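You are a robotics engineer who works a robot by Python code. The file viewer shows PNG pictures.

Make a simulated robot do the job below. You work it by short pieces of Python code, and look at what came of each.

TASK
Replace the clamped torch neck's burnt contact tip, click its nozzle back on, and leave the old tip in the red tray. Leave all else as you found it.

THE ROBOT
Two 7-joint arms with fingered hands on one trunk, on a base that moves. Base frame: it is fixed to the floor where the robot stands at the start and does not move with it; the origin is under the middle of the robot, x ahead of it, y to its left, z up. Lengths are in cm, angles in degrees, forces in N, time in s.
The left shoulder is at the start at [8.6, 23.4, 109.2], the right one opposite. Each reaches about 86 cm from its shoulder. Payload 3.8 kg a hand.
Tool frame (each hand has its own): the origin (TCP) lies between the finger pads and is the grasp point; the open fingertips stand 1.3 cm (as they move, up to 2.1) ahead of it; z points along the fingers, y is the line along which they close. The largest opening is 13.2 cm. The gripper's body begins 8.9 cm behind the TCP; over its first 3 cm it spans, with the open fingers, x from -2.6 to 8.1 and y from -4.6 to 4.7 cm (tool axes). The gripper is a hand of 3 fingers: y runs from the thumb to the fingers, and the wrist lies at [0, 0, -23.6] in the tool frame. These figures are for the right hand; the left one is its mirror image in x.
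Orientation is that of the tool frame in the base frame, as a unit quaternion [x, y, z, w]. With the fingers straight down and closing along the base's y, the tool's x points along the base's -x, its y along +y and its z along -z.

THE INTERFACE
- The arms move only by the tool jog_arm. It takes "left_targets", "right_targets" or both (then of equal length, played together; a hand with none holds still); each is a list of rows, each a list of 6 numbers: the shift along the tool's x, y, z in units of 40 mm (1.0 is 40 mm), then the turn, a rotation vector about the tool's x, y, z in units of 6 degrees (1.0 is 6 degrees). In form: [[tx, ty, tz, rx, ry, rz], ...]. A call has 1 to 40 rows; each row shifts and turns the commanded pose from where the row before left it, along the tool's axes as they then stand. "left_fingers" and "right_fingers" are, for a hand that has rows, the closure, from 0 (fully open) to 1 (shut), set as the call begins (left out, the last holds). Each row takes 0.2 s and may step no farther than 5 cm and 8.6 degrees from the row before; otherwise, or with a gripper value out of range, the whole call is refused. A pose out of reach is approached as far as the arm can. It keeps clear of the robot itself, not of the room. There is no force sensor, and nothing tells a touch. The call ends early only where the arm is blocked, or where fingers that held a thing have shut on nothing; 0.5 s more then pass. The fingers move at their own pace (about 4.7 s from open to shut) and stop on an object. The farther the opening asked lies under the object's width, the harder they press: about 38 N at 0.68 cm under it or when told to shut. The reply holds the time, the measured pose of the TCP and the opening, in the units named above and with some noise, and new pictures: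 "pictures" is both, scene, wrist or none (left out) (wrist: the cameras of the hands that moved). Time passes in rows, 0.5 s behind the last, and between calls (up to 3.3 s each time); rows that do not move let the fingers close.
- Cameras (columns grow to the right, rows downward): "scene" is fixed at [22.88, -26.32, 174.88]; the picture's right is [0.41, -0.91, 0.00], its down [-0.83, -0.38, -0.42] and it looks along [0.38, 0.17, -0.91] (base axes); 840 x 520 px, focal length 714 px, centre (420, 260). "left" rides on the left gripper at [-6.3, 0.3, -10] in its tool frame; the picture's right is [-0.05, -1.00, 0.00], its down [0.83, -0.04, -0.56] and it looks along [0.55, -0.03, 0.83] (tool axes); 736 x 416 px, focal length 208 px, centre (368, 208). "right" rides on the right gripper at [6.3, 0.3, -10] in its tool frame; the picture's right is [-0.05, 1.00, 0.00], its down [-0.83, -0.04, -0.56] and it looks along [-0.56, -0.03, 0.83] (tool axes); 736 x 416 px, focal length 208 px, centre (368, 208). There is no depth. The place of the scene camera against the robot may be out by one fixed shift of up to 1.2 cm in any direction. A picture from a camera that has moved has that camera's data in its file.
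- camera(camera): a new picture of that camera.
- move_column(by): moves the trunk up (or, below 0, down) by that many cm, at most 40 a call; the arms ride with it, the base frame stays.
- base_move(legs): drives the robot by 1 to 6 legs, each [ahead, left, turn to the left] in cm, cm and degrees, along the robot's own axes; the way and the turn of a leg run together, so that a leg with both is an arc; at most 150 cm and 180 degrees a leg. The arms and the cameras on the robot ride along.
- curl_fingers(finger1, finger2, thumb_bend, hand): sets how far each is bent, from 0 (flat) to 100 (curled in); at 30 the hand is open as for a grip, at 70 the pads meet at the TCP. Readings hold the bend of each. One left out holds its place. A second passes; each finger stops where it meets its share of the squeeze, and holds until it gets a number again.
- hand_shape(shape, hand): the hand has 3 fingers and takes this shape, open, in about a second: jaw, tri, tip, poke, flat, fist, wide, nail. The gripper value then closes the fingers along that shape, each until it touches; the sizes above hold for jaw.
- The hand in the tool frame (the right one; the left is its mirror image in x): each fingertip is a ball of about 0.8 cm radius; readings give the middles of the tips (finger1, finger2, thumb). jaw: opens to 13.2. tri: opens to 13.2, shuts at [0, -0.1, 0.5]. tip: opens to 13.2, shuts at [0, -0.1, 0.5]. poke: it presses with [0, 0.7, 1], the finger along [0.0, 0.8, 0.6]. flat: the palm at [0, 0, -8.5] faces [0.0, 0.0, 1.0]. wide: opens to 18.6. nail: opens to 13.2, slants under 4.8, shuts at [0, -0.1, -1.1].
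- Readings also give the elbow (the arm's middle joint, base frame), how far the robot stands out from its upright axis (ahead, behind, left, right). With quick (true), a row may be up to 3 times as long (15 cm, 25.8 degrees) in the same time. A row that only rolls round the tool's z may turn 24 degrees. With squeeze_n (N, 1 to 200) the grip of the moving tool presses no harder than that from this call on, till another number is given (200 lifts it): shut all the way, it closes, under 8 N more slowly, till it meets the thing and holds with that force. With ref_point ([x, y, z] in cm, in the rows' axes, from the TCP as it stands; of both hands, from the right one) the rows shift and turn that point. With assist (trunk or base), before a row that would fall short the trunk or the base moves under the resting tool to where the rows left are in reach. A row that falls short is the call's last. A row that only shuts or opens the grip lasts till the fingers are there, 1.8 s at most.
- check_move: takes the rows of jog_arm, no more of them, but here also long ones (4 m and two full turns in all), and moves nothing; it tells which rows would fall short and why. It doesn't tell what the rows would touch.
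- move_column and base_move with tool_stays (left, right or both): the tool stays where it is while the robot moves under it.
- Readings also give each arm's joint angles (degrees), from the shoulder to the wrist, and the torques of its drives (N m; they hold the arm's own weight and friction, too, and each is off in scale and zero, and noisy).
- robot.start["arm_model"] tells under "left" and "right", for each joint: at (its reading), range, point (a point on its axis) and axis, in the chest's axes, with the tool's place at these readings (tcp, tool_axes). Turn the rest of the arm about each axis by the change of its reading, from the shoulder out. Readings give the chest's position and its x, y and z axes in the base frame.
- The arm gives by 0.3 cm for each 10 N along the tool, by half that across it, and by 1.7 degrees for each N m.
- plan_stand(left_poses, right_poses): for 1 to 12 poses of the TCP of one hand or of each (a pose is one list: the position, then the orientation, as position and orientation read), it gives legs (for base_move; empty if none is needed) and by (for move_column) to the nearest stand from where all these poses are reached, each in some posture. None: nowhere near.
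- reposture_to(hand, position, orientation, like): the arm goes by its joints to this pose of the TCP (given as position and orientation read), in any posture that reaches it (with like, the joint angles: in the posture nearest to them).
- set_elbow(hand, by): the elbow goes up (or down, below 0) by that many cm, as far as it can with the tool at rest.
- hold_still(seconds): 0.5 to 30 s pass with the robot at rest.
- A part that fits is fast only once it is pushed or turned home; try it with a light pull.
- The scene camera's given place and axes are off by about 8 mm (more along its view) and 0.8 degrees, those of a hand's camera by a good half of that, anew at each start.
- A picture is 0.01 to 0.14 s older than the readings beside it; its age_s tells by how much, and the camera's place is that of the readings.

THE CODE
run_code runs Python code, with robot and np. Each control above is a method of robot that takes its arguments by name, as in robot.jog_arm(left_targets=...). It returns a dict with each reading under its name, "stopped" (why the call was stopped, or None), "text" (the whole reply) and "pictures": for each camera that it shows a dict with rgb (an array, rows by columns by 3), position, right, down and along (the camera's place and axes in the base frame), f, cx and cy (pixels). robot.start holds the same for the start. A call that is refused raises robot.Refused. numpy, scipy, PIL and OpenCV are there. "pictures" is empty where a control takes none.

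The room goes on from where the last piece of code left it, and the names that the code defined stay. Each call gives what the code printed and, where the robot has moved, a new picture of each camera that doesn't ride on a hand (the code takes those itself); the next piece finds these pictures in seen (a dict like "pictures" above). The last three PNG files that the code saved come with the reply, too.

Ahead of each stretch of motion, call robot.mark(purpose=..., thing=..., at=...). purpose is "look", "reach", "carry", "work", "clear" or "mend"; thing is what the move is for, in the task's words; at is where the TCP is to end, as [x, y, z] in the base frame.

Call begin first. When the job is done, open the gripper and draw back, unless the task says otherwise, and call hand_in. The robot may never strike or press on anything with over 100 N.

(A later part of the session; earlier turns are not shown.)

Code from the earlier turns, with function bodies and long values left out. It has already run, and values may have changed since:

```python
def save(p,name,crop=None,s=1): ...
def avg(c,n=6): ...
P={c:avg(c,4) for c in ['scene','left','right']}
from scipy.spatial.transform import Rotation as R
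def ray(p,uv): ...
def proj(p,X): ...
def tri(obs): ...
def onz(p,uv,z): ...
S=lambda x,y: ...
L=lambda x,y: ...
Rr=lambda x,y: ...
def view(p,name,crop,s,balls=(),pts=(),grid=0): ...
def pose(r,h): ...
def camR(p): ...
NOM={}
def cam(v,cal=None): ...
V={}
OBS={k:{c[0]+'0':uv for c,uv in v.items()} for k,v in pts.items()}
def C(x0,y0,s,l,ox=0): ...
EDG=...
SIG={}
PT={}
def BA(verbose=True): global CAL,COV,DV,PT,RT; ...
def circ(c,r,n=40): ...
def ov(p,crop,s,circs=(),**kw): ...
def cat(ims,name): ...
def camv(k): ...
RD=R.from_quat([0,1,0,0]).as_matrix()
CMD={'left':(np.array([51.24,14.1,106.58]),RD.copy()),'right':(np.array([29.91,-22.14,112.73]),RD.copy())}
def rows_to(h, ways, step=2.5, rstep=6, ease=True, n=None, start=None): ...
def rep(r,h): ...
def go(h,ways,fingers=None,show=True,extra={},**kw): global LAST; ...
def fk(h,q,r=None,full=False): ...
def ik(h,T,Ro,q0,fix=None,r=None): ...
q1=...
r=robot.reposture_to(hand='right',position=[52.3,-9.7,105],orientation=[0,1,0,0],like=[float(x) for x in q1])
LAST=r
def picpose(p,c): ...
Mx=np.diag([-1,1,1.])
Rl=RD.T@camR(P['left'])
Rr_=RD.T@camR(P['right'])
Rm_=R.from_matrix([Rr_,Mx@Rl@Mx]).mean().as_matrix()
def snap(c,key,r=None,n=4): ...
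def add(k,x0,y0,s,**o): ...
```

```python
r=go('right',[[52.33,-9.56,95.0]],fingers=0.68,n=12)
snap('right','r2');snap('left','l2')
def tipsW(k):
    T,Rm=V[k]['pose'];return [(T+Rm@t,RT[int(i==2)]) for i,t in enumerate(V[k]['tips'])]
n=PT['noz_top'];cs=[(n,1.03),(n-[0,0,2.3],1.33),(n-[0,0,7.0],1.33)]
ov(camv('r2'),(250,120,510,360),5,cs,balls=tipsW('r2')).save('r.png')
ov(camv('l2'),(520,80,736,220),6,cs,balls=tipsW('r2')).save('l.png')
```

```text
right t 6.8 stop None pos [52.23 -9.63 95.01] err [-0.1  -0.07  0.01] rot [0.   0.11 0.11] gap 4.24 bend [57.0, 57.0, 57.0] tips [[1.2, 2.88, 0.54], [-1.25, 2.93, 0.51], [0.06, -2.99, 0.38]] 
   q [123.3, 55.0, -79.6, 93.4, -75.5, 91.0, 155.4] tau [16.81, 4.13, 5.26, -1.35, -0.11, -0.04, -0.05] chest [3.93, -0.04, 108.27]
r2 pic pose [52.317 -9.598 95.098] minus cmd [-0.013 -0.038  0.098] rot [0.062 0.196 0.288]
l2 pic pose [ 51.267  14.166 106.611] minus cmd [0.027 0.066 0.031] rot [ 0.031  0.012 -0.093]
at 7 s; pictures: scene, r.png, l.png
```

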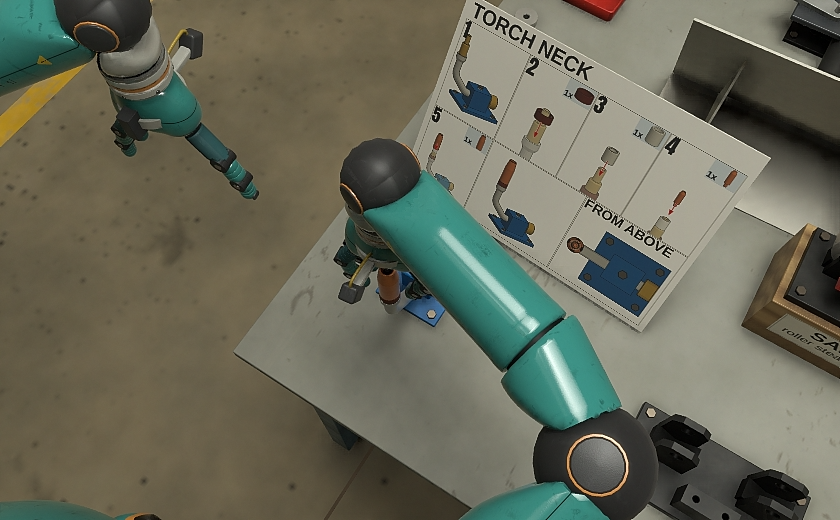

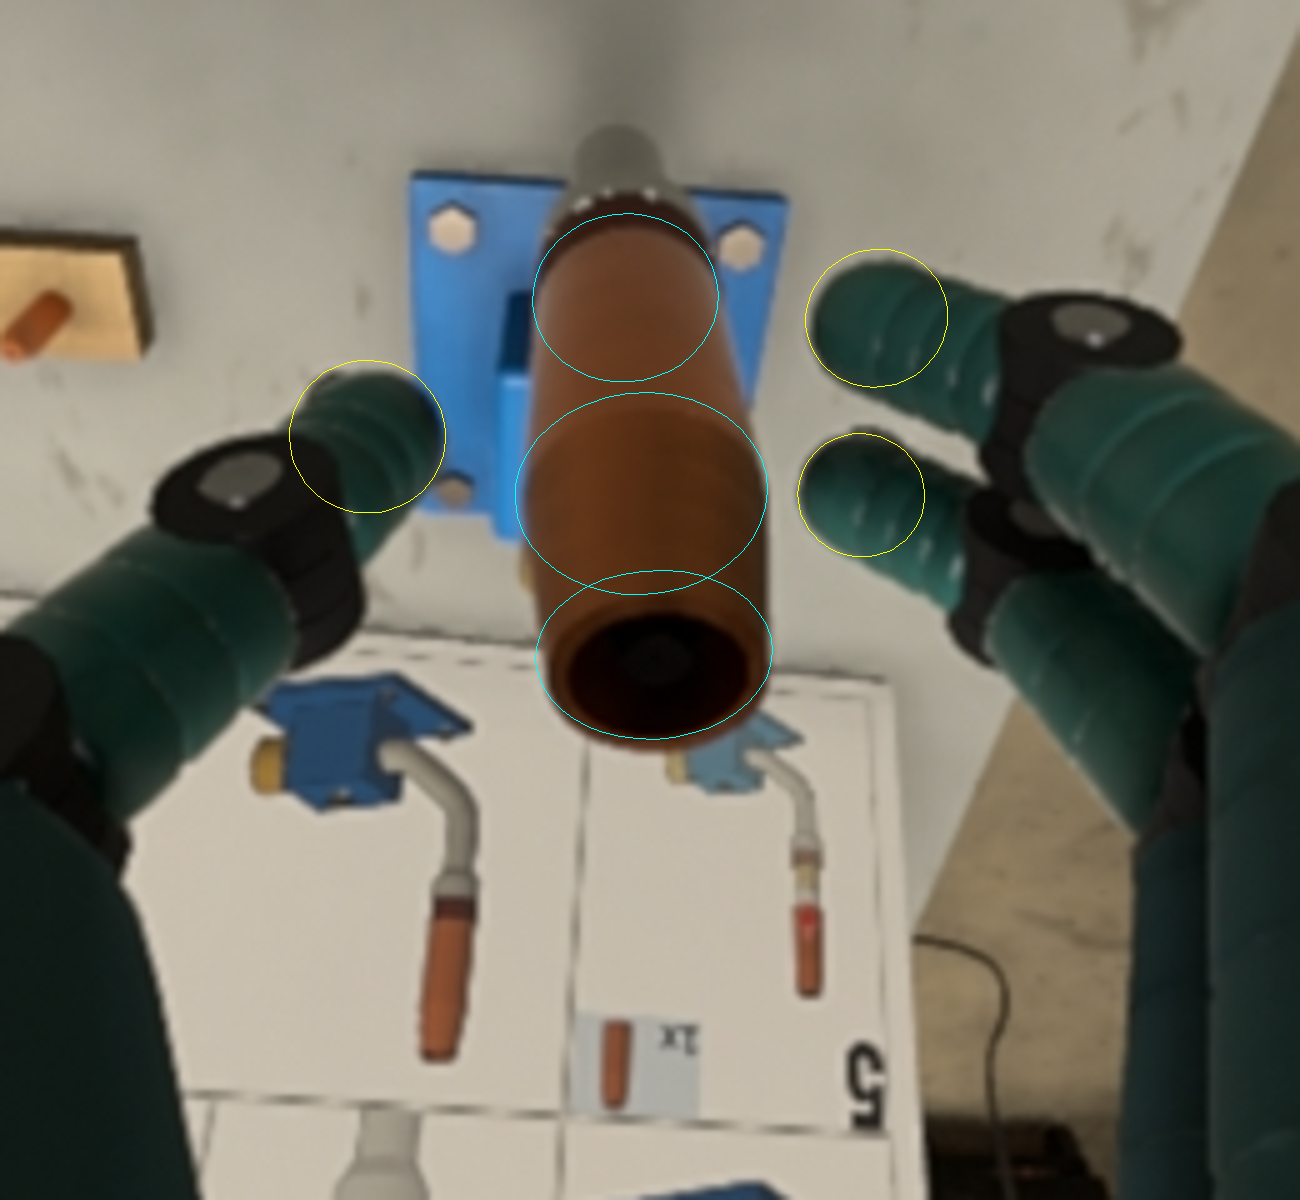

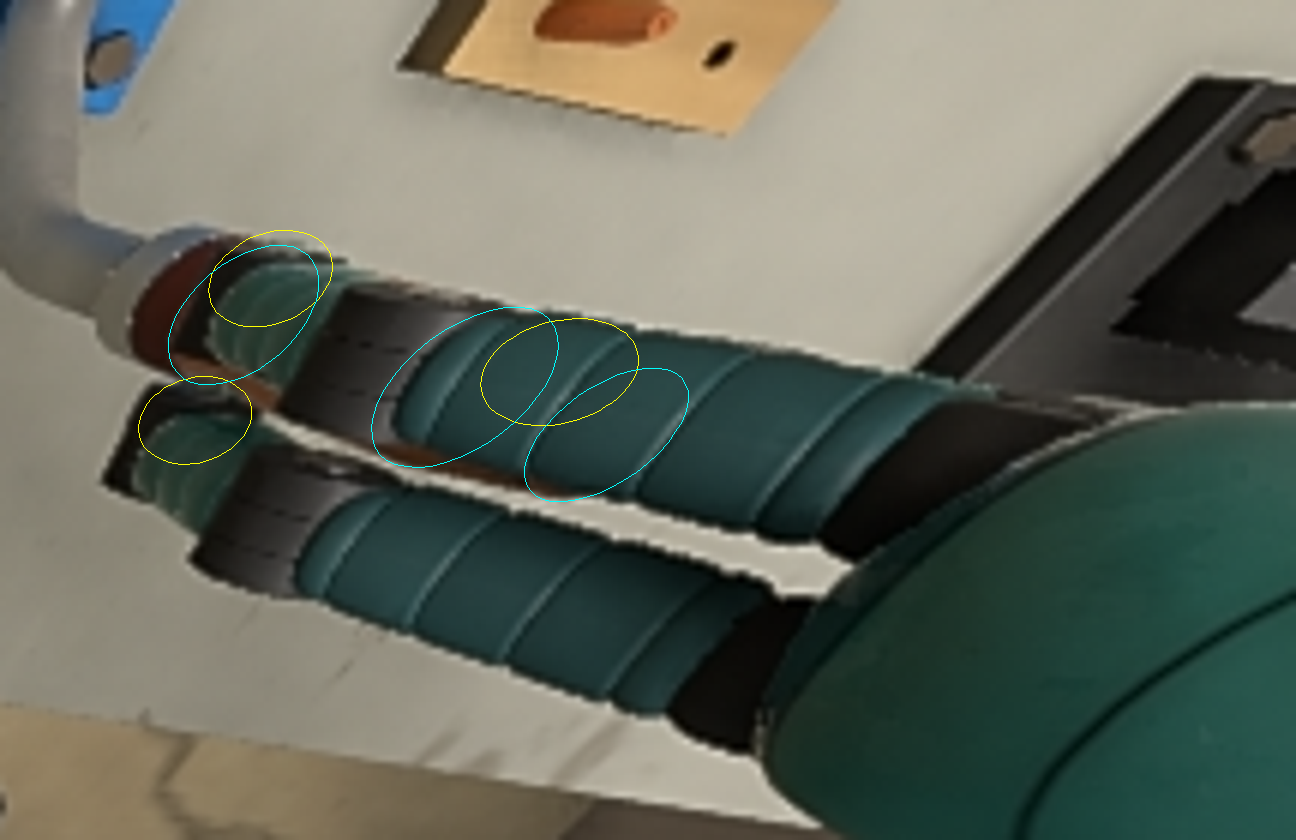

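```python
view(camv('r2'),'a.png',(300,145,450,280),10)
```

```text
at 7 s; pictures: a.png
```

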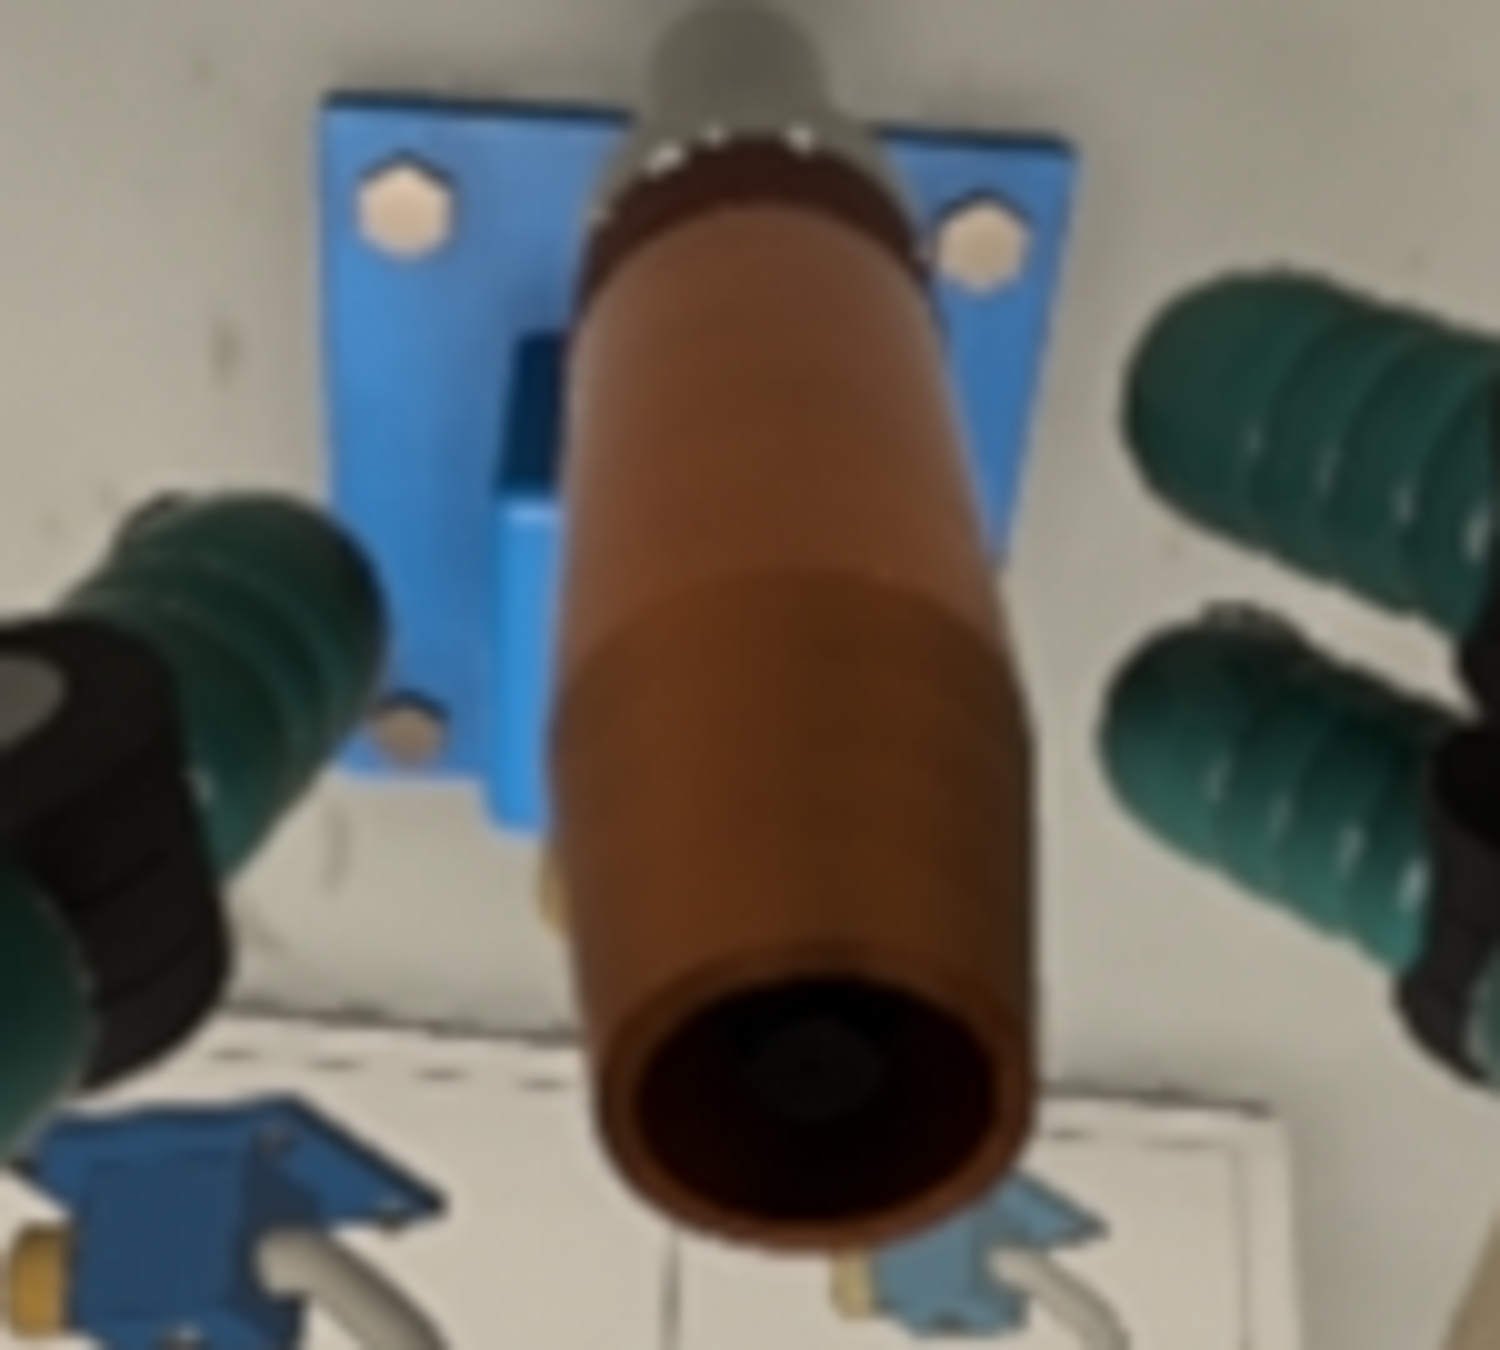

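```python
V['r2']['tips']=np.array([[1.19,2.91,0.5],[-1.19,2.91,0.5],[0,-2.99,0.41]])
add('r2',300,145,10,noz_top=(815,1104),old_top=(813,1068),bolt_nr=(406,211),bolt_nl=(982,246),bolt_fr=(408,734),plate_nr=(318,108),plate_nl=(1082,156))
EDG+=[('r2','r2',0,C(300,145,10,[(1250,272),(1190,294),(1142,345),(1122,410),(1140,480),(1190,530)])),
('r2','r2',1,C(300,145,10,[(1195,622),(1145,644),(1112,688),(1099,740),(1118,800),(1160,842)])),
('r2','r2',2,C(300,145,10,[(250,492),(305,504),(355,544),(383,595),(387,640)]))]
BA()
```

```text
res blk_fl r1 [-0.05  -0.731]
  edge r0 2 [0.062 0.051 0.014 0.023 0.035]
  edge r2 0 [-0.056 -0.061 -0.051 -0.012  0.027  0.064]
cost 35.32255534291836 157 [0.754 0.879]
scene [ 0.935 -0.819 -0.596 -0.112 -0.371 -0.874] [0.21  0.195 0.158 0.132 0.149 0.103]
left [ 0.045 -0.621 -0.027 -0.023  0.483  0.557] [0.044 0.05  0.049 0.165 0.138 0.119]
right [ 0.545 -0.423  0.191 -0.413  0.257  0.269] [0.041 0.035 0.056 0.129 0.108 0.111]
noz_top [52.29  -9.438 98.565] [0.048 0.036 0.062]
bolt_top [ 60.728 -10.443  84.186] [0.077 0.056 0.098]
bolt_nr [ 56.044 -13.689  79.214] [0.081 0.063 0.113]
bolt_fl [65.472 -7.166 79.204] [0.094 0.064 0.114]
bolt_fr [ 64.571 -14.704  79.206] [0.102 0.068 0.116]
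tip_top [ 57.51  -24.679  82.009] [0.089 0.073 0.119]
hole [ 56.879 -29.641  79.435] [0.097 0.085 0.13 ]
blk_nl [ 56.126 -22.475  79.443] [0.098 0.084 0.132]
blk_nr [ 55.047 -31.419  79.444] [0.103 0.099 0.133]
blk_fr [ 58.208 -31.818  79.433] [0.108 0.1   0.133]
blk_fl [ 59.288 -22.878  79.433] [0.105 0.087 0.133]
tbl_corner [39.433  9.125 77.856] [0.087 0.093 0.175]
plate_nl [55.935 -4.807 78.763] [0.086 0.069 0.128]
plate_nr [ 54.75  -14.707  78.76 ] [0.089 0.074 0.129]
plate_fr [ 65.586 -16.017  78.755] [0.11  0.084 0.129]
bolt_nl [56.919 -6.129 79.26 ] [0.079 0.06  0.11 ]
old_top [52.27  -9.441 98.383] [0.048 0.036 0.062]
at 7 s; pictures: none, as the robot has not moved
```

```python
def grip(h,c,n=2,show=True,**extra):
    global LAST
    r=robot.jog_arm(**{h+'_targets':[[0]*6]*n,h+'_fingers':c},**extra);LAST=r
    if show: rep(r,h)
    return r
r=grip('right',1.0,n=3,squeeze_n=38)
snap('right','r3')
n=PT['noz_top'];cs=[(n,1.03),(n-[0,0,2.3],1.3),(n-[0,0,7.0],1.3)]
ov(camv('r3'),(280,130,470,290),7,cs,balls=tipsW('r3')).save('r.png')
```

```text
right t 8.8 stop None pos [52.36 -9.66 94.94] err [ 0.03 -0.1  -0.06] rot [0.   0.11 0.11] gap 1.94 bend [65.0, 65.0, 65.0] tips [[1.31, 1.62, 0.37], [-1.21, 1.72, 0.39], [0.03, -1.52, 0.29]] 
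   q [123.2, 55.1, -79.6, 93.5, -75.5, 90.9, 155.4] tau [18.64, 3.89, 6.39, -1.44, 0.2, -0.49, -0.04] chest [3.94, -0.07, 108.26]
r3 pic pose [52.367 -9.739 94.963] minus cmd [ 0.037 -0.179 -0.037] rot [ 0.068  0.244 -0.008]
at 9 s; pictures: scene, r.png
```

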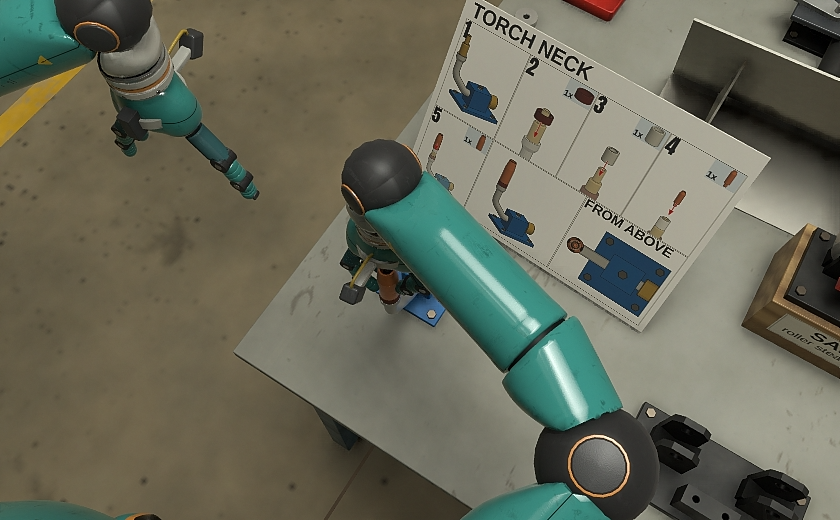

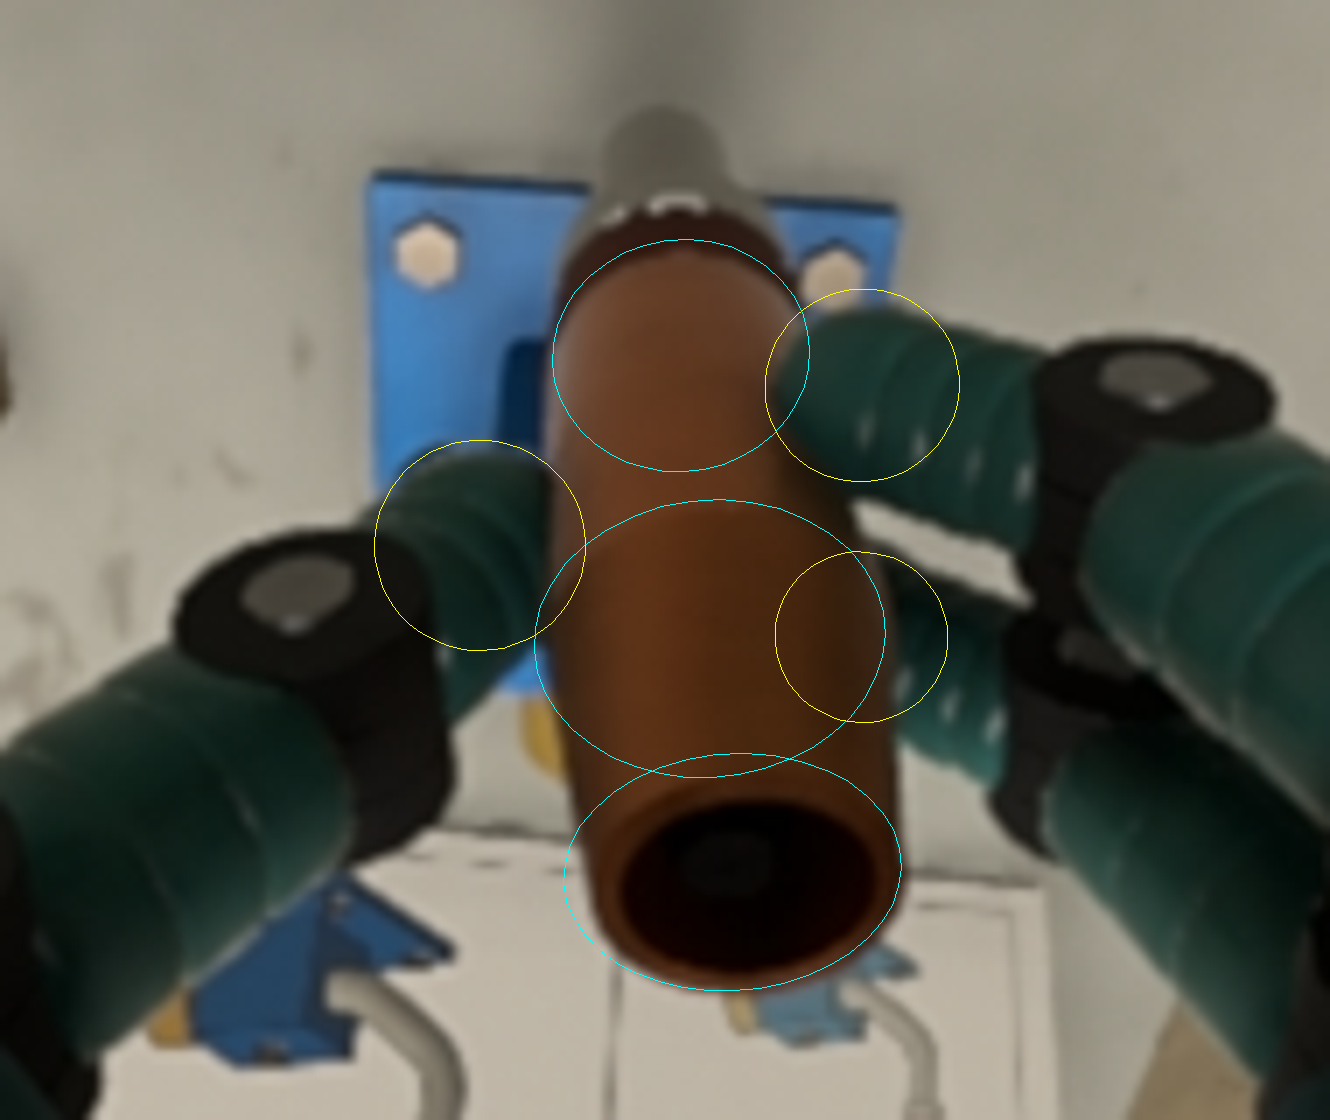

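```python
robot.mark(purpose='work',thing='nozzle',at=[52.35,-9.74,103.5])
r=go('right',[[52.35,-9.74,95.1],[52.35,-9.74,96.6]],n=7,ease=False)
snap('right','r4');snap('left','l4')
ov(camv('r4'),(280,110,470,290),6,cs).save('r.png')
ov(camv('l4'),(520,80,736,220),6).save('l.png')
```

```text
right t 10.6 stop None pos [52.43 -9.75 96.54] err [ 0.08 -0.01 -0.06] rot [0.11 0.11 0.11] gap 1.93 bend [65.0, 65.0, 65.0] tips [[1.14, 1.71, 0.53], [-1.21, 1.72, 0.39], [0.03, -1.52, 0.29]] 
   q [124.5, 55.3, -78.8, 92.5, -74.4, 92.6, 154.8] tau [18.43, 4.09, 5.71, -1.9, 0.04, 0.14, -0.07] chest [3.93, -0.05, 108.27]
r4 pic pose [52.257 -9.811 96.609] minus cmd [-0.093 -0.071  0.009] rot [0.025 0.195 0.132]
l4 pic pose [ 51.274  14.157 106.583] minus cmd [0.034 0.057 0.003] rot [ 0.04   0.031 -0.092]
at 11 s; pictures: scene, r.png, l.png
```

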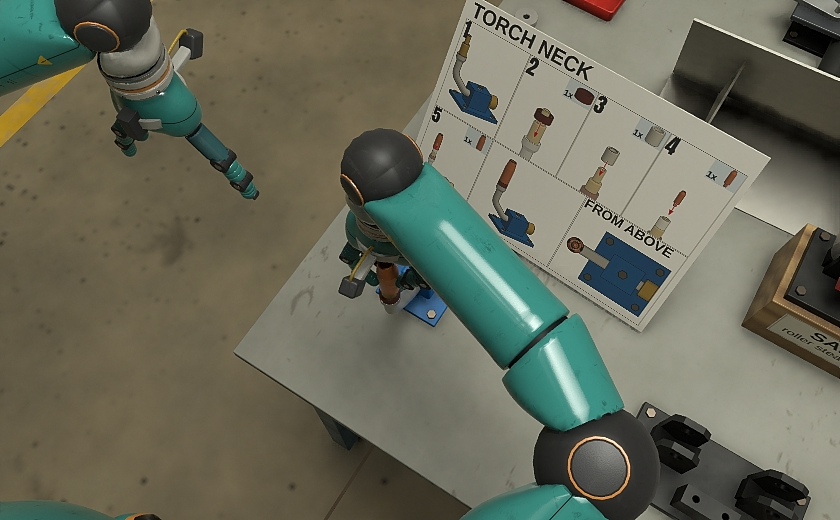

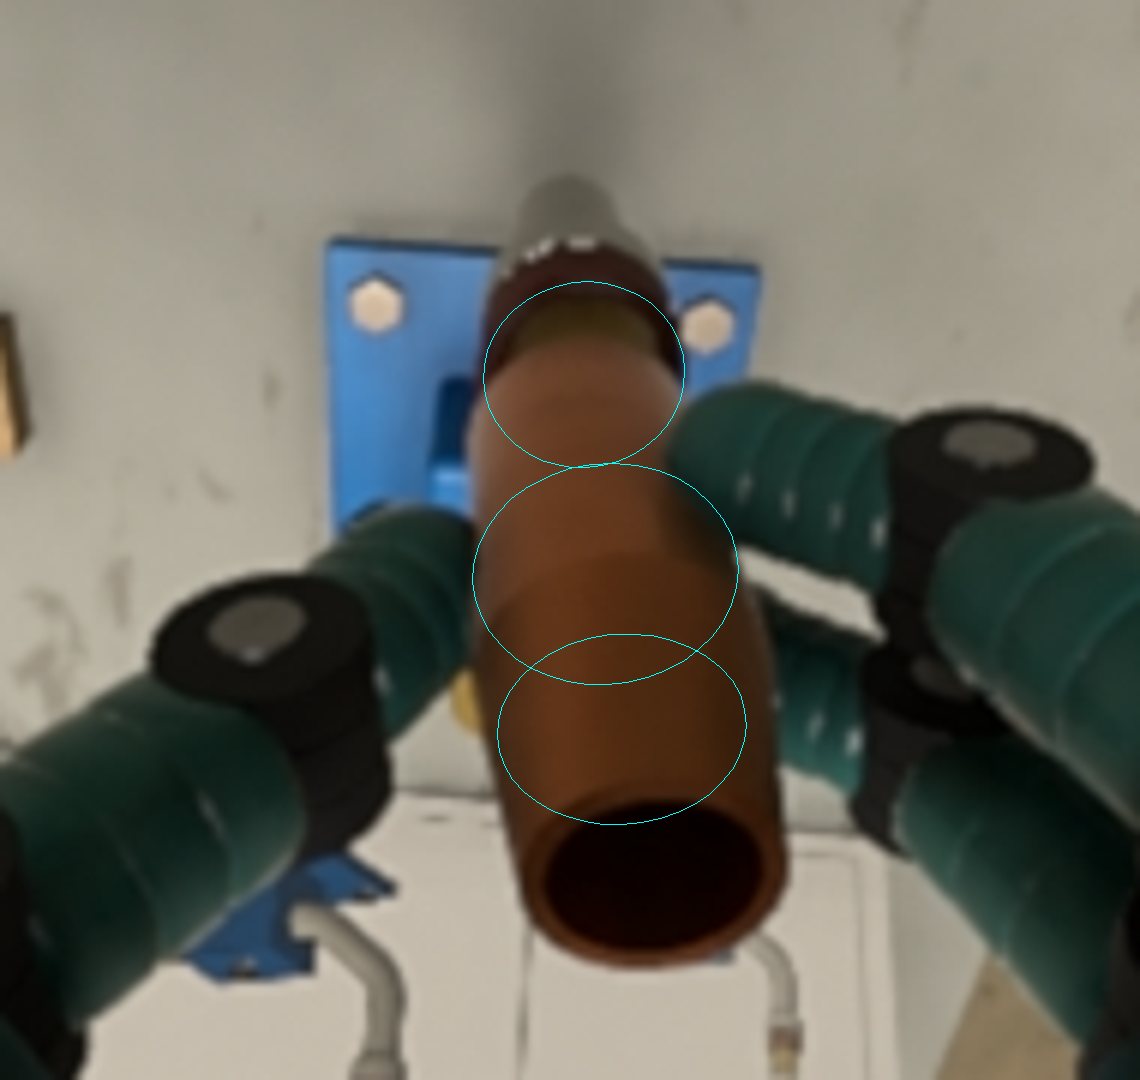

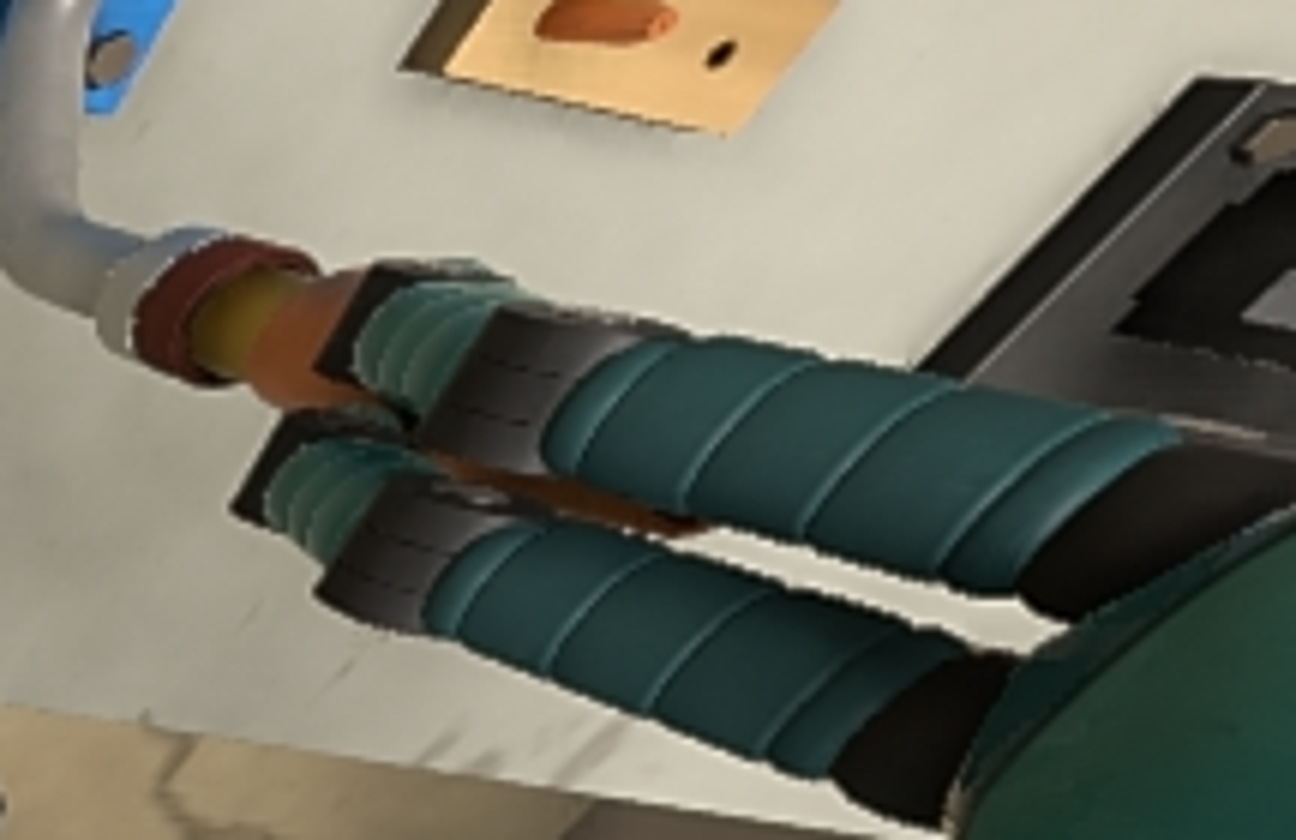

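```python
r=go('right',[[52.33,-9.74,103.3]],step=1.3)
snap('right','r5');snap('left','l5')
ov(camv('r5'),(280,110,470,290),6).save('r.png')
ov(camv('l5'),(520,80,736,220),6).save('l.png')
```

```text
right t 12.4 stop None pos [ 52.48  -9.78 103.33] err [ 0.15 -0.04  0.03] rot [0.   0.11 0.11] gap 1.92 bend [65.0, 65.0, 65.0] tips [[1.23, 1.74, 0.36], [-1.21, 1.72, 0.39], [0.03, -1.52, 0.29]] 
   q [130.3, 54.7, -76.2, 87.0, -70.3, 99.7, 152.9] tau [18.25, 3.8, 5.54, -2.22, 0.09, 0.13, -0.08] chest [3.94, -0.04, 108.26]
r5 pic pose [ 52.386  -9.611 103.418] minus cmd [0.056 0.129 0.118] rot [0.059 0.2   0.173]
l5 pic pose [ 51.276  14.156 106.592] minus cmd [0.036 0.056 0.012] rot [ 0.035  0.023 -0.087]
at 12 s; pictures: scene, r.png, l.png
```

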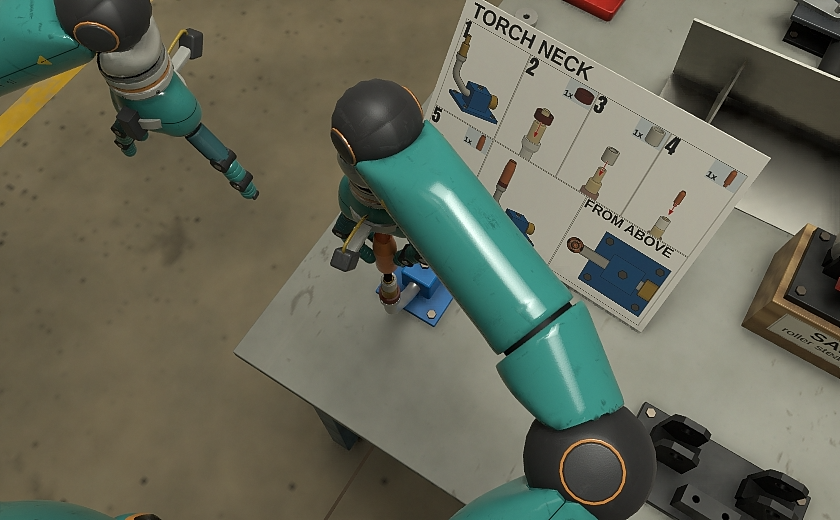

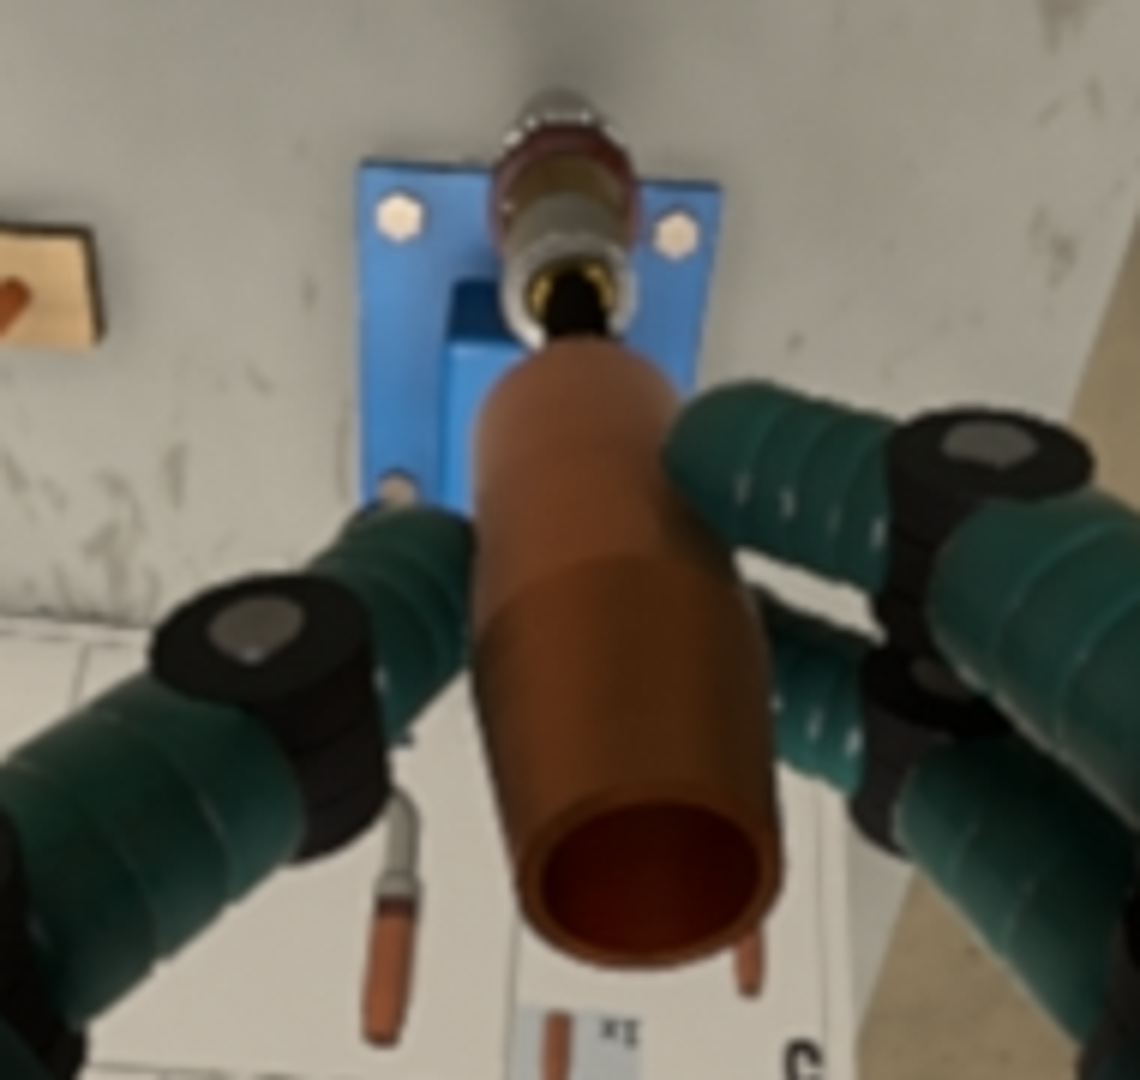

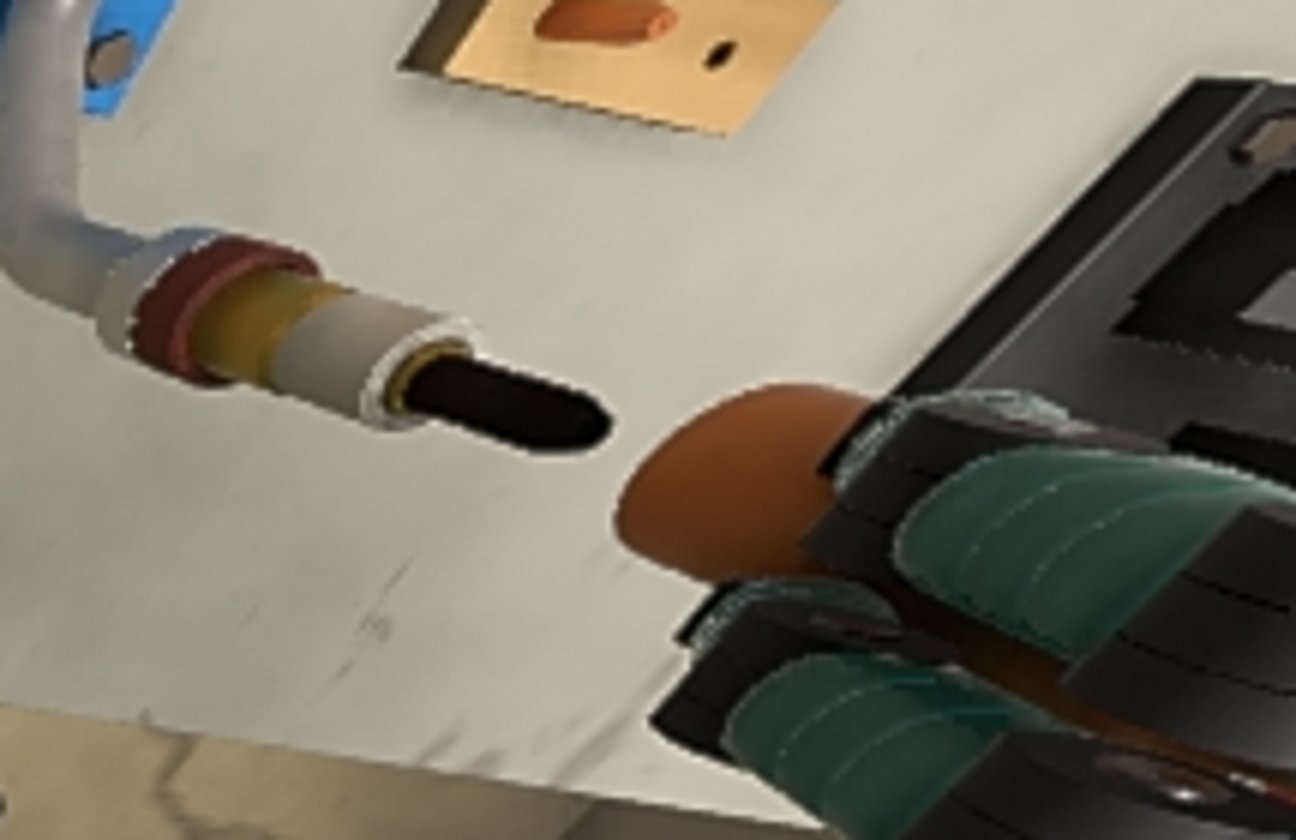

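```python
print(tri([(camv('s0'),S(904,851)),(camv('l0'),L(813,639)),(camv('r1'),(235+1018/16,132+208/16)),(camv('r2'),(250+137/5,120+237/5))]))
print(tri([(camv('s0'),S(1301,1086)),(camv('r1'),(235+185/16,132+150/16)),(camv('r0'),Rr(142,207))]))
print(tri([(camv('l0'),L(918,479)),(camv('r1'),(235+1050/16,132+490/16)),(camv('r2'),(250+154/5,120+340/5))]))
robot.mark(purpose='carry',thing='nozzle',at=[47,-20,81.6])
r=go('right',[[50.8,-12.6,103.3],[48.6,-17,101],[47.3,-19.4,96],[47,-20,90],[47,-20,82.8]],step=3)
snap('right','r6');snap('left','l6');snap('scene','s6')
view(camv('r6'),'r.png',(0,0,736,416),2,pts=list(PT.values()))
ov(camv('l6'),(520,80,736,220),6).save('l.png')
```

```text
(array([ 56.183, -22.541,  78.056]), [0.05, 0.05, 0.03, 0.07])
(array([ 55.074, -31.406,  78.19 ]), [0.15, 0.04, 0.14])
(array([ 59.334, -22.854,  78.21 ]), [0.1, 0.07, 0.04])
right t 15.1 stop None pos [ 46.91 -20.11  82.82] err [-0.09 -0.11  0.02] rot [0.   0.23 0.11] gap 1.9 bend [65.0, 65.0, 65.0] tips [[1.23, 1.74, 0.36], [-1.21, 1.72, 0.39], [0.03, -1.52, 0.29]] 
   q [107.7, 72.5, -83.8, 114.1, -87.0, 77.8, 155.2] tau [14.82, 5.29, 5.73, -0.18, -0.06, 0.01, 0.01] chest [3.95, 0.06, 108.44]
r6 pic pose [ 46.983 -20.131  82.816] minus cmd [-0.017 -0.131  0.016] rot [0.046 0.219 0.283]
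l6 pic pose [ 51.276  14.147 106.602] minus cmd [0.036 0.047 0.022] rot [ 0.04   0.018 -0.092]
at 15 s; pictures: scene, r.png, l.png
```

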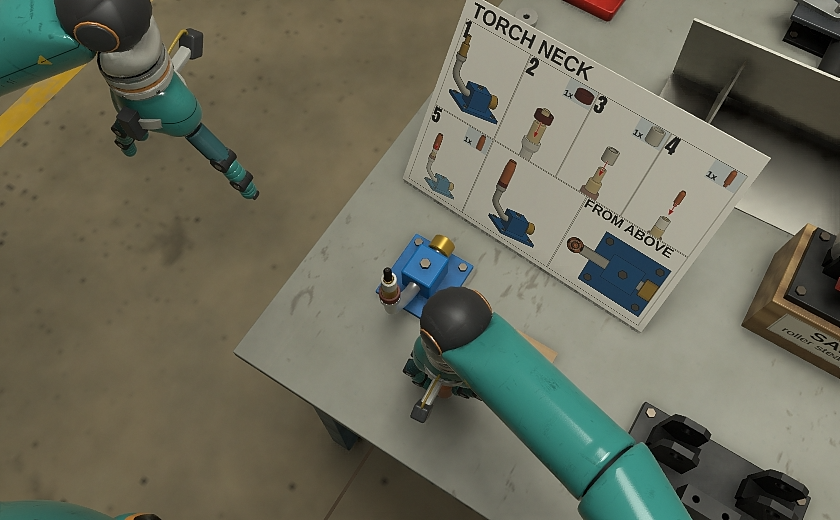

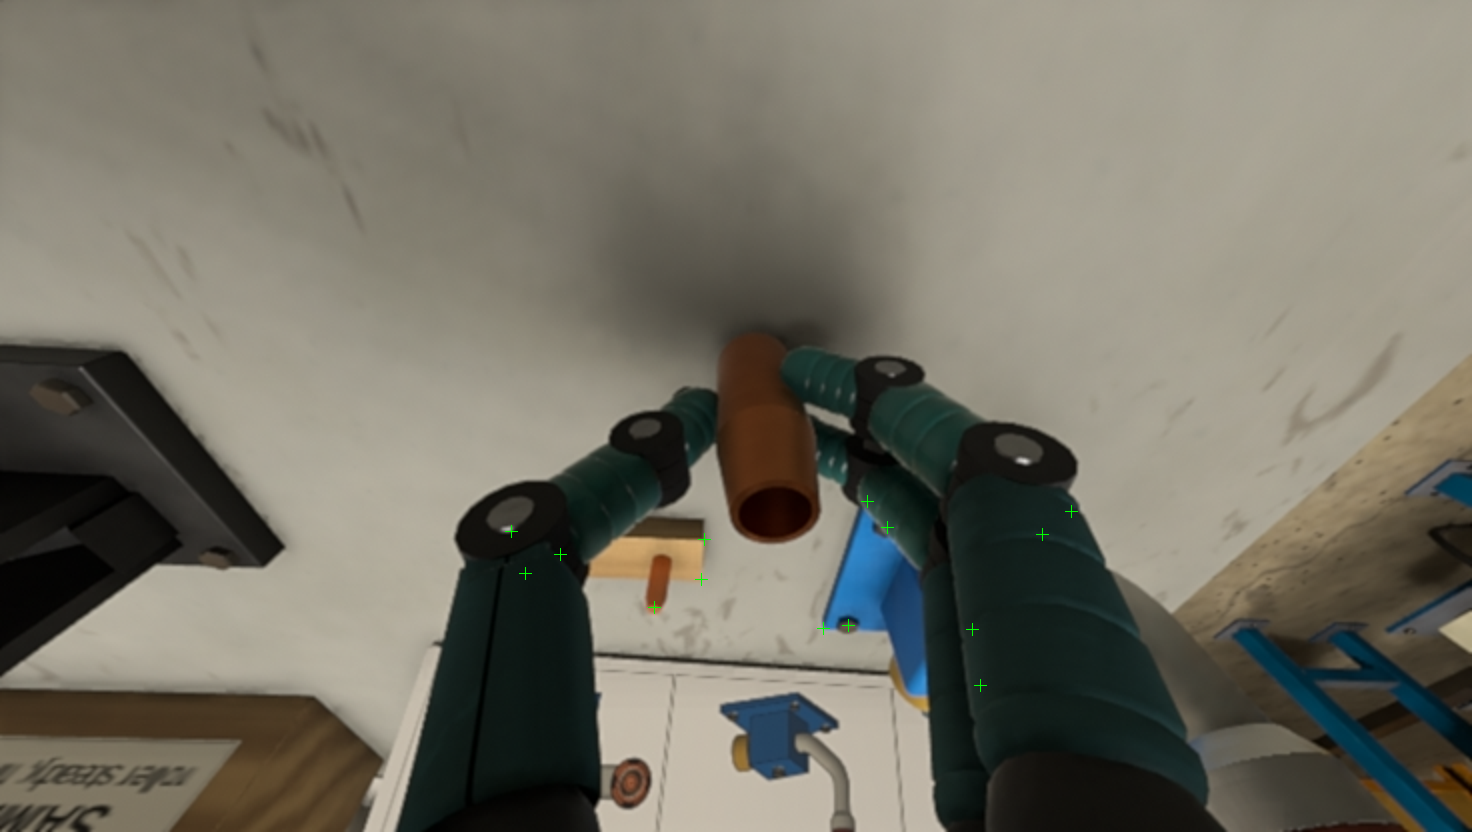

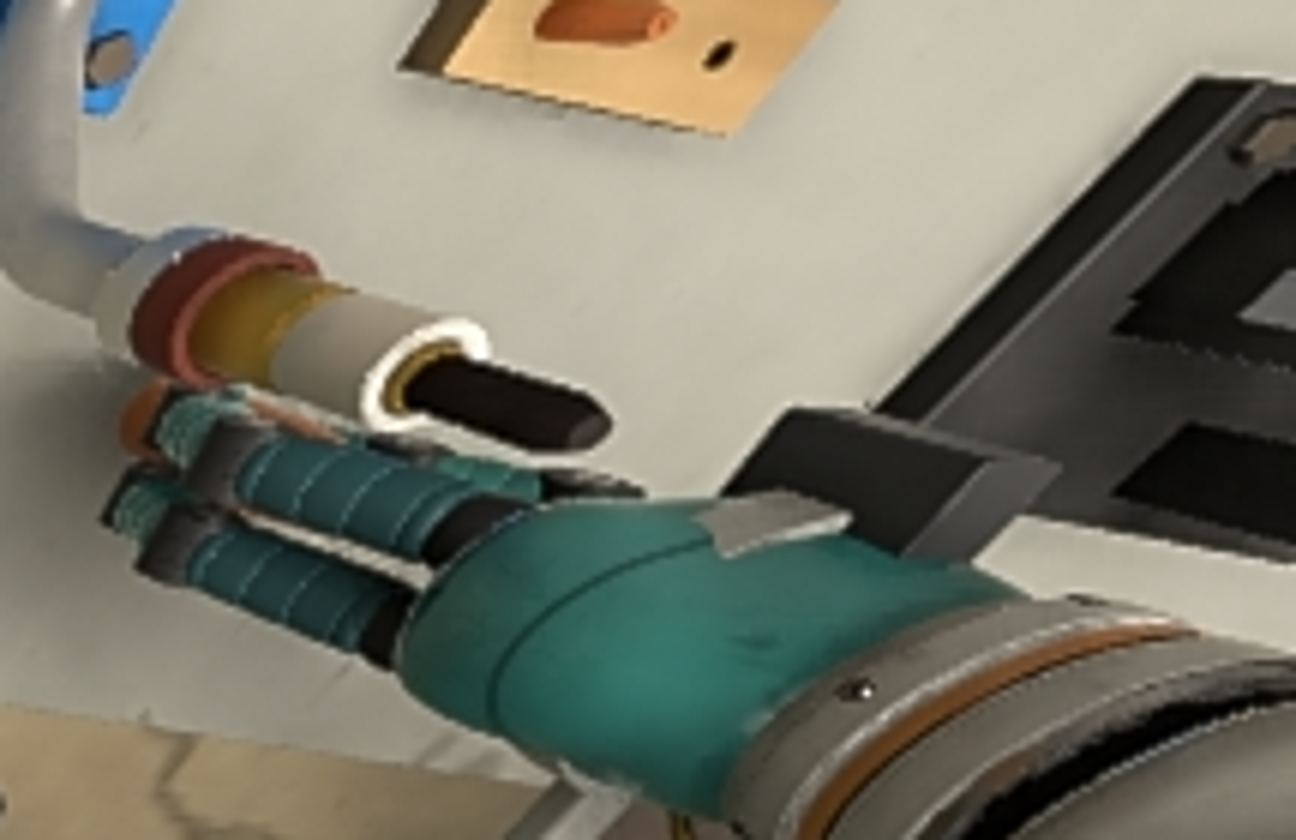

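```python
r=go('right',[[47,-20,81.42]],n=4)
snap('right','r7')
cat([ov(camv('r6'),(310,150,430,320),6),ov(camv('r7'),(310,150,430,320),6)],'r.png')
```

```text
right t 16.4 stop None pos [ 46.94 -19.96  81.44] err [-0.06  0.04  0.02] rot [0.   0.11 0.11] gap 1.9 bend [65.0, 65.0, 65.0] tips [[1.23, 1.74, 0.36], [-1.21, 1.72, 0.39], [0.03, -1.52, 0.29]] 
   q [106.3, 71.8, -84.3, 113.9, -88.6, 76.6, 155.5] tau [14.28, 5.34, 5.59, -0.36, -0.08, -0.02, -0.06] chest [3.95, 0.07, 108.44]
r7 pic pose [ 46.896 -20.023  81.558] minus cmd [-0.104 -0.023  0.138] rot [0.016 0.202 0.224]
at 16 s; pictures: scene, r.png
```

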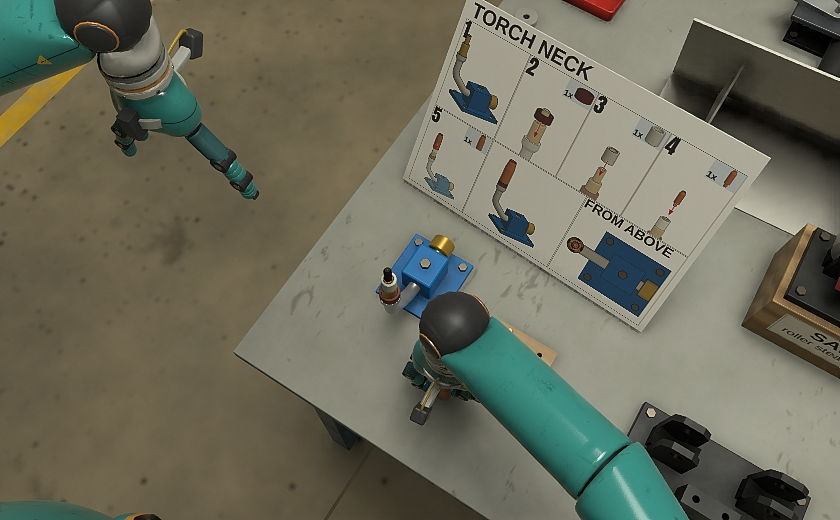

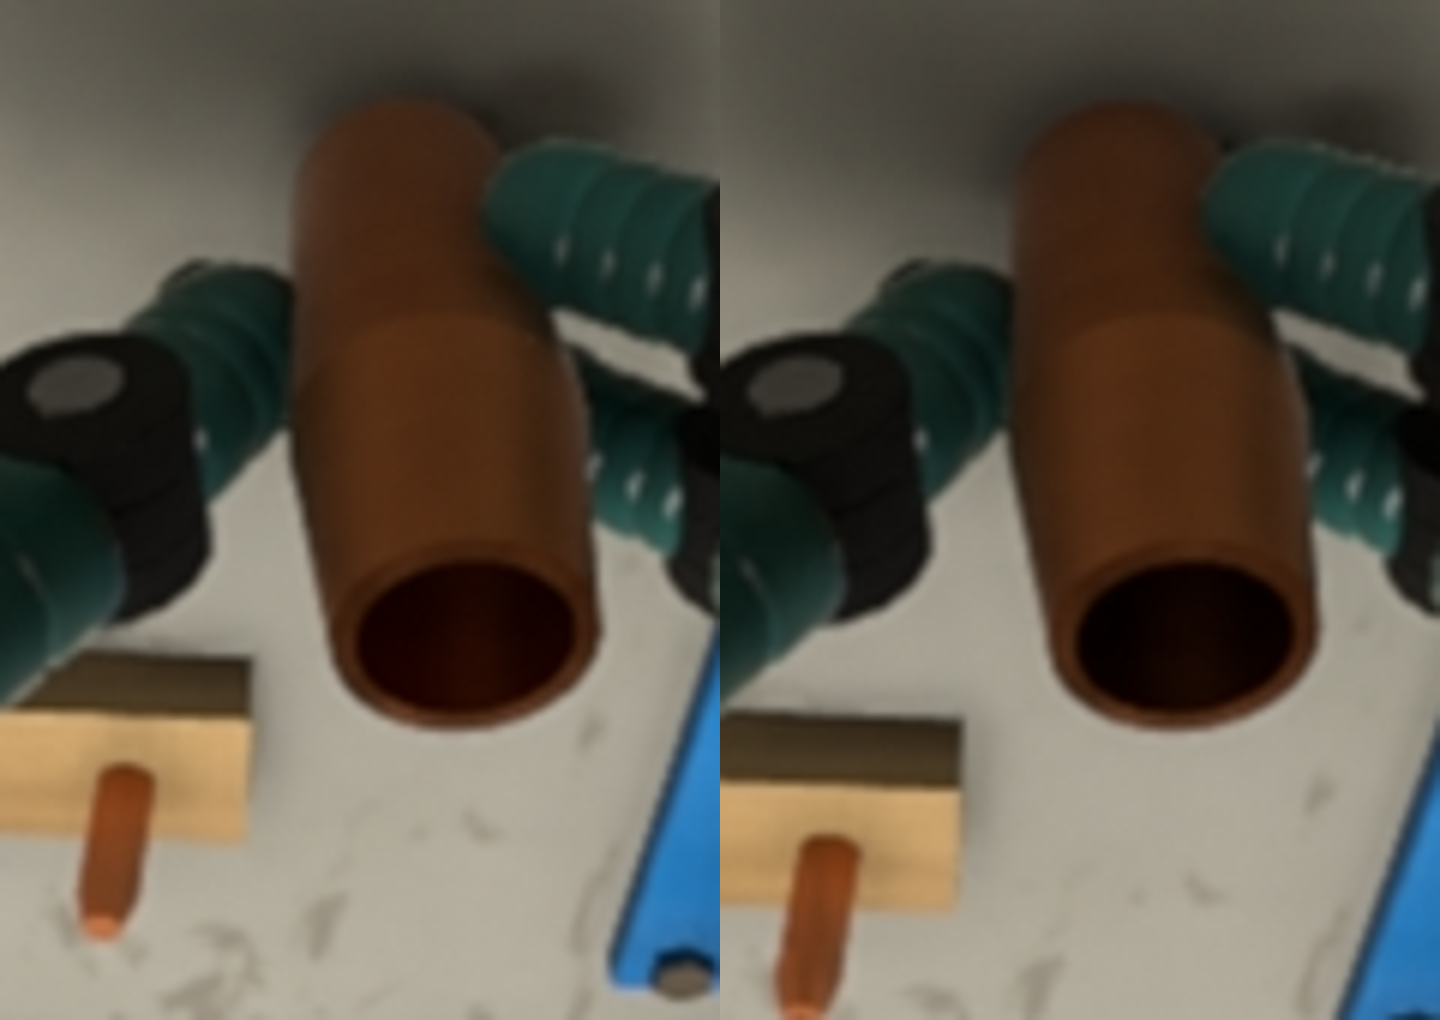

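```python
robot.mark(purpose='clear',thing='nozzle',at=[47,-20,88])
r=grip('right',0.68,n=2)
snap('right','r8')
cat([ov(camv('r7'),(310,150,430,320),6),ov(camv('r8'),(310,150,430,320),6)],'r.png')
```

```text
right t 17.7 stop None pos [ 46.95 -19.96  81.45] err [-0.05  0.04  0.03] rot [0.   0.11 0.11] gap 4.34 bend [58.0, 58.0, 57.0] tips [[1.2, 2.84, 0.52], [-1.22, 2.85, 0.47], [0.09, -3.02, 0.37]] 
   q [106.3, 71.8, -84.3, 113.9, -88.5, 76.6, 155.5] tau [14.36, 5.85, 5.11, -0.18, 0.01, 0.06, -0.05] chest [3.94, 0.07, 108.44]
r8 pic pose [ 46.908 -20.028  81.569] minus cmd [-0.092 -0.028  0.149] rot [0.039 0.189 0.231]
at 18 s; pictures: scene, r.png
```

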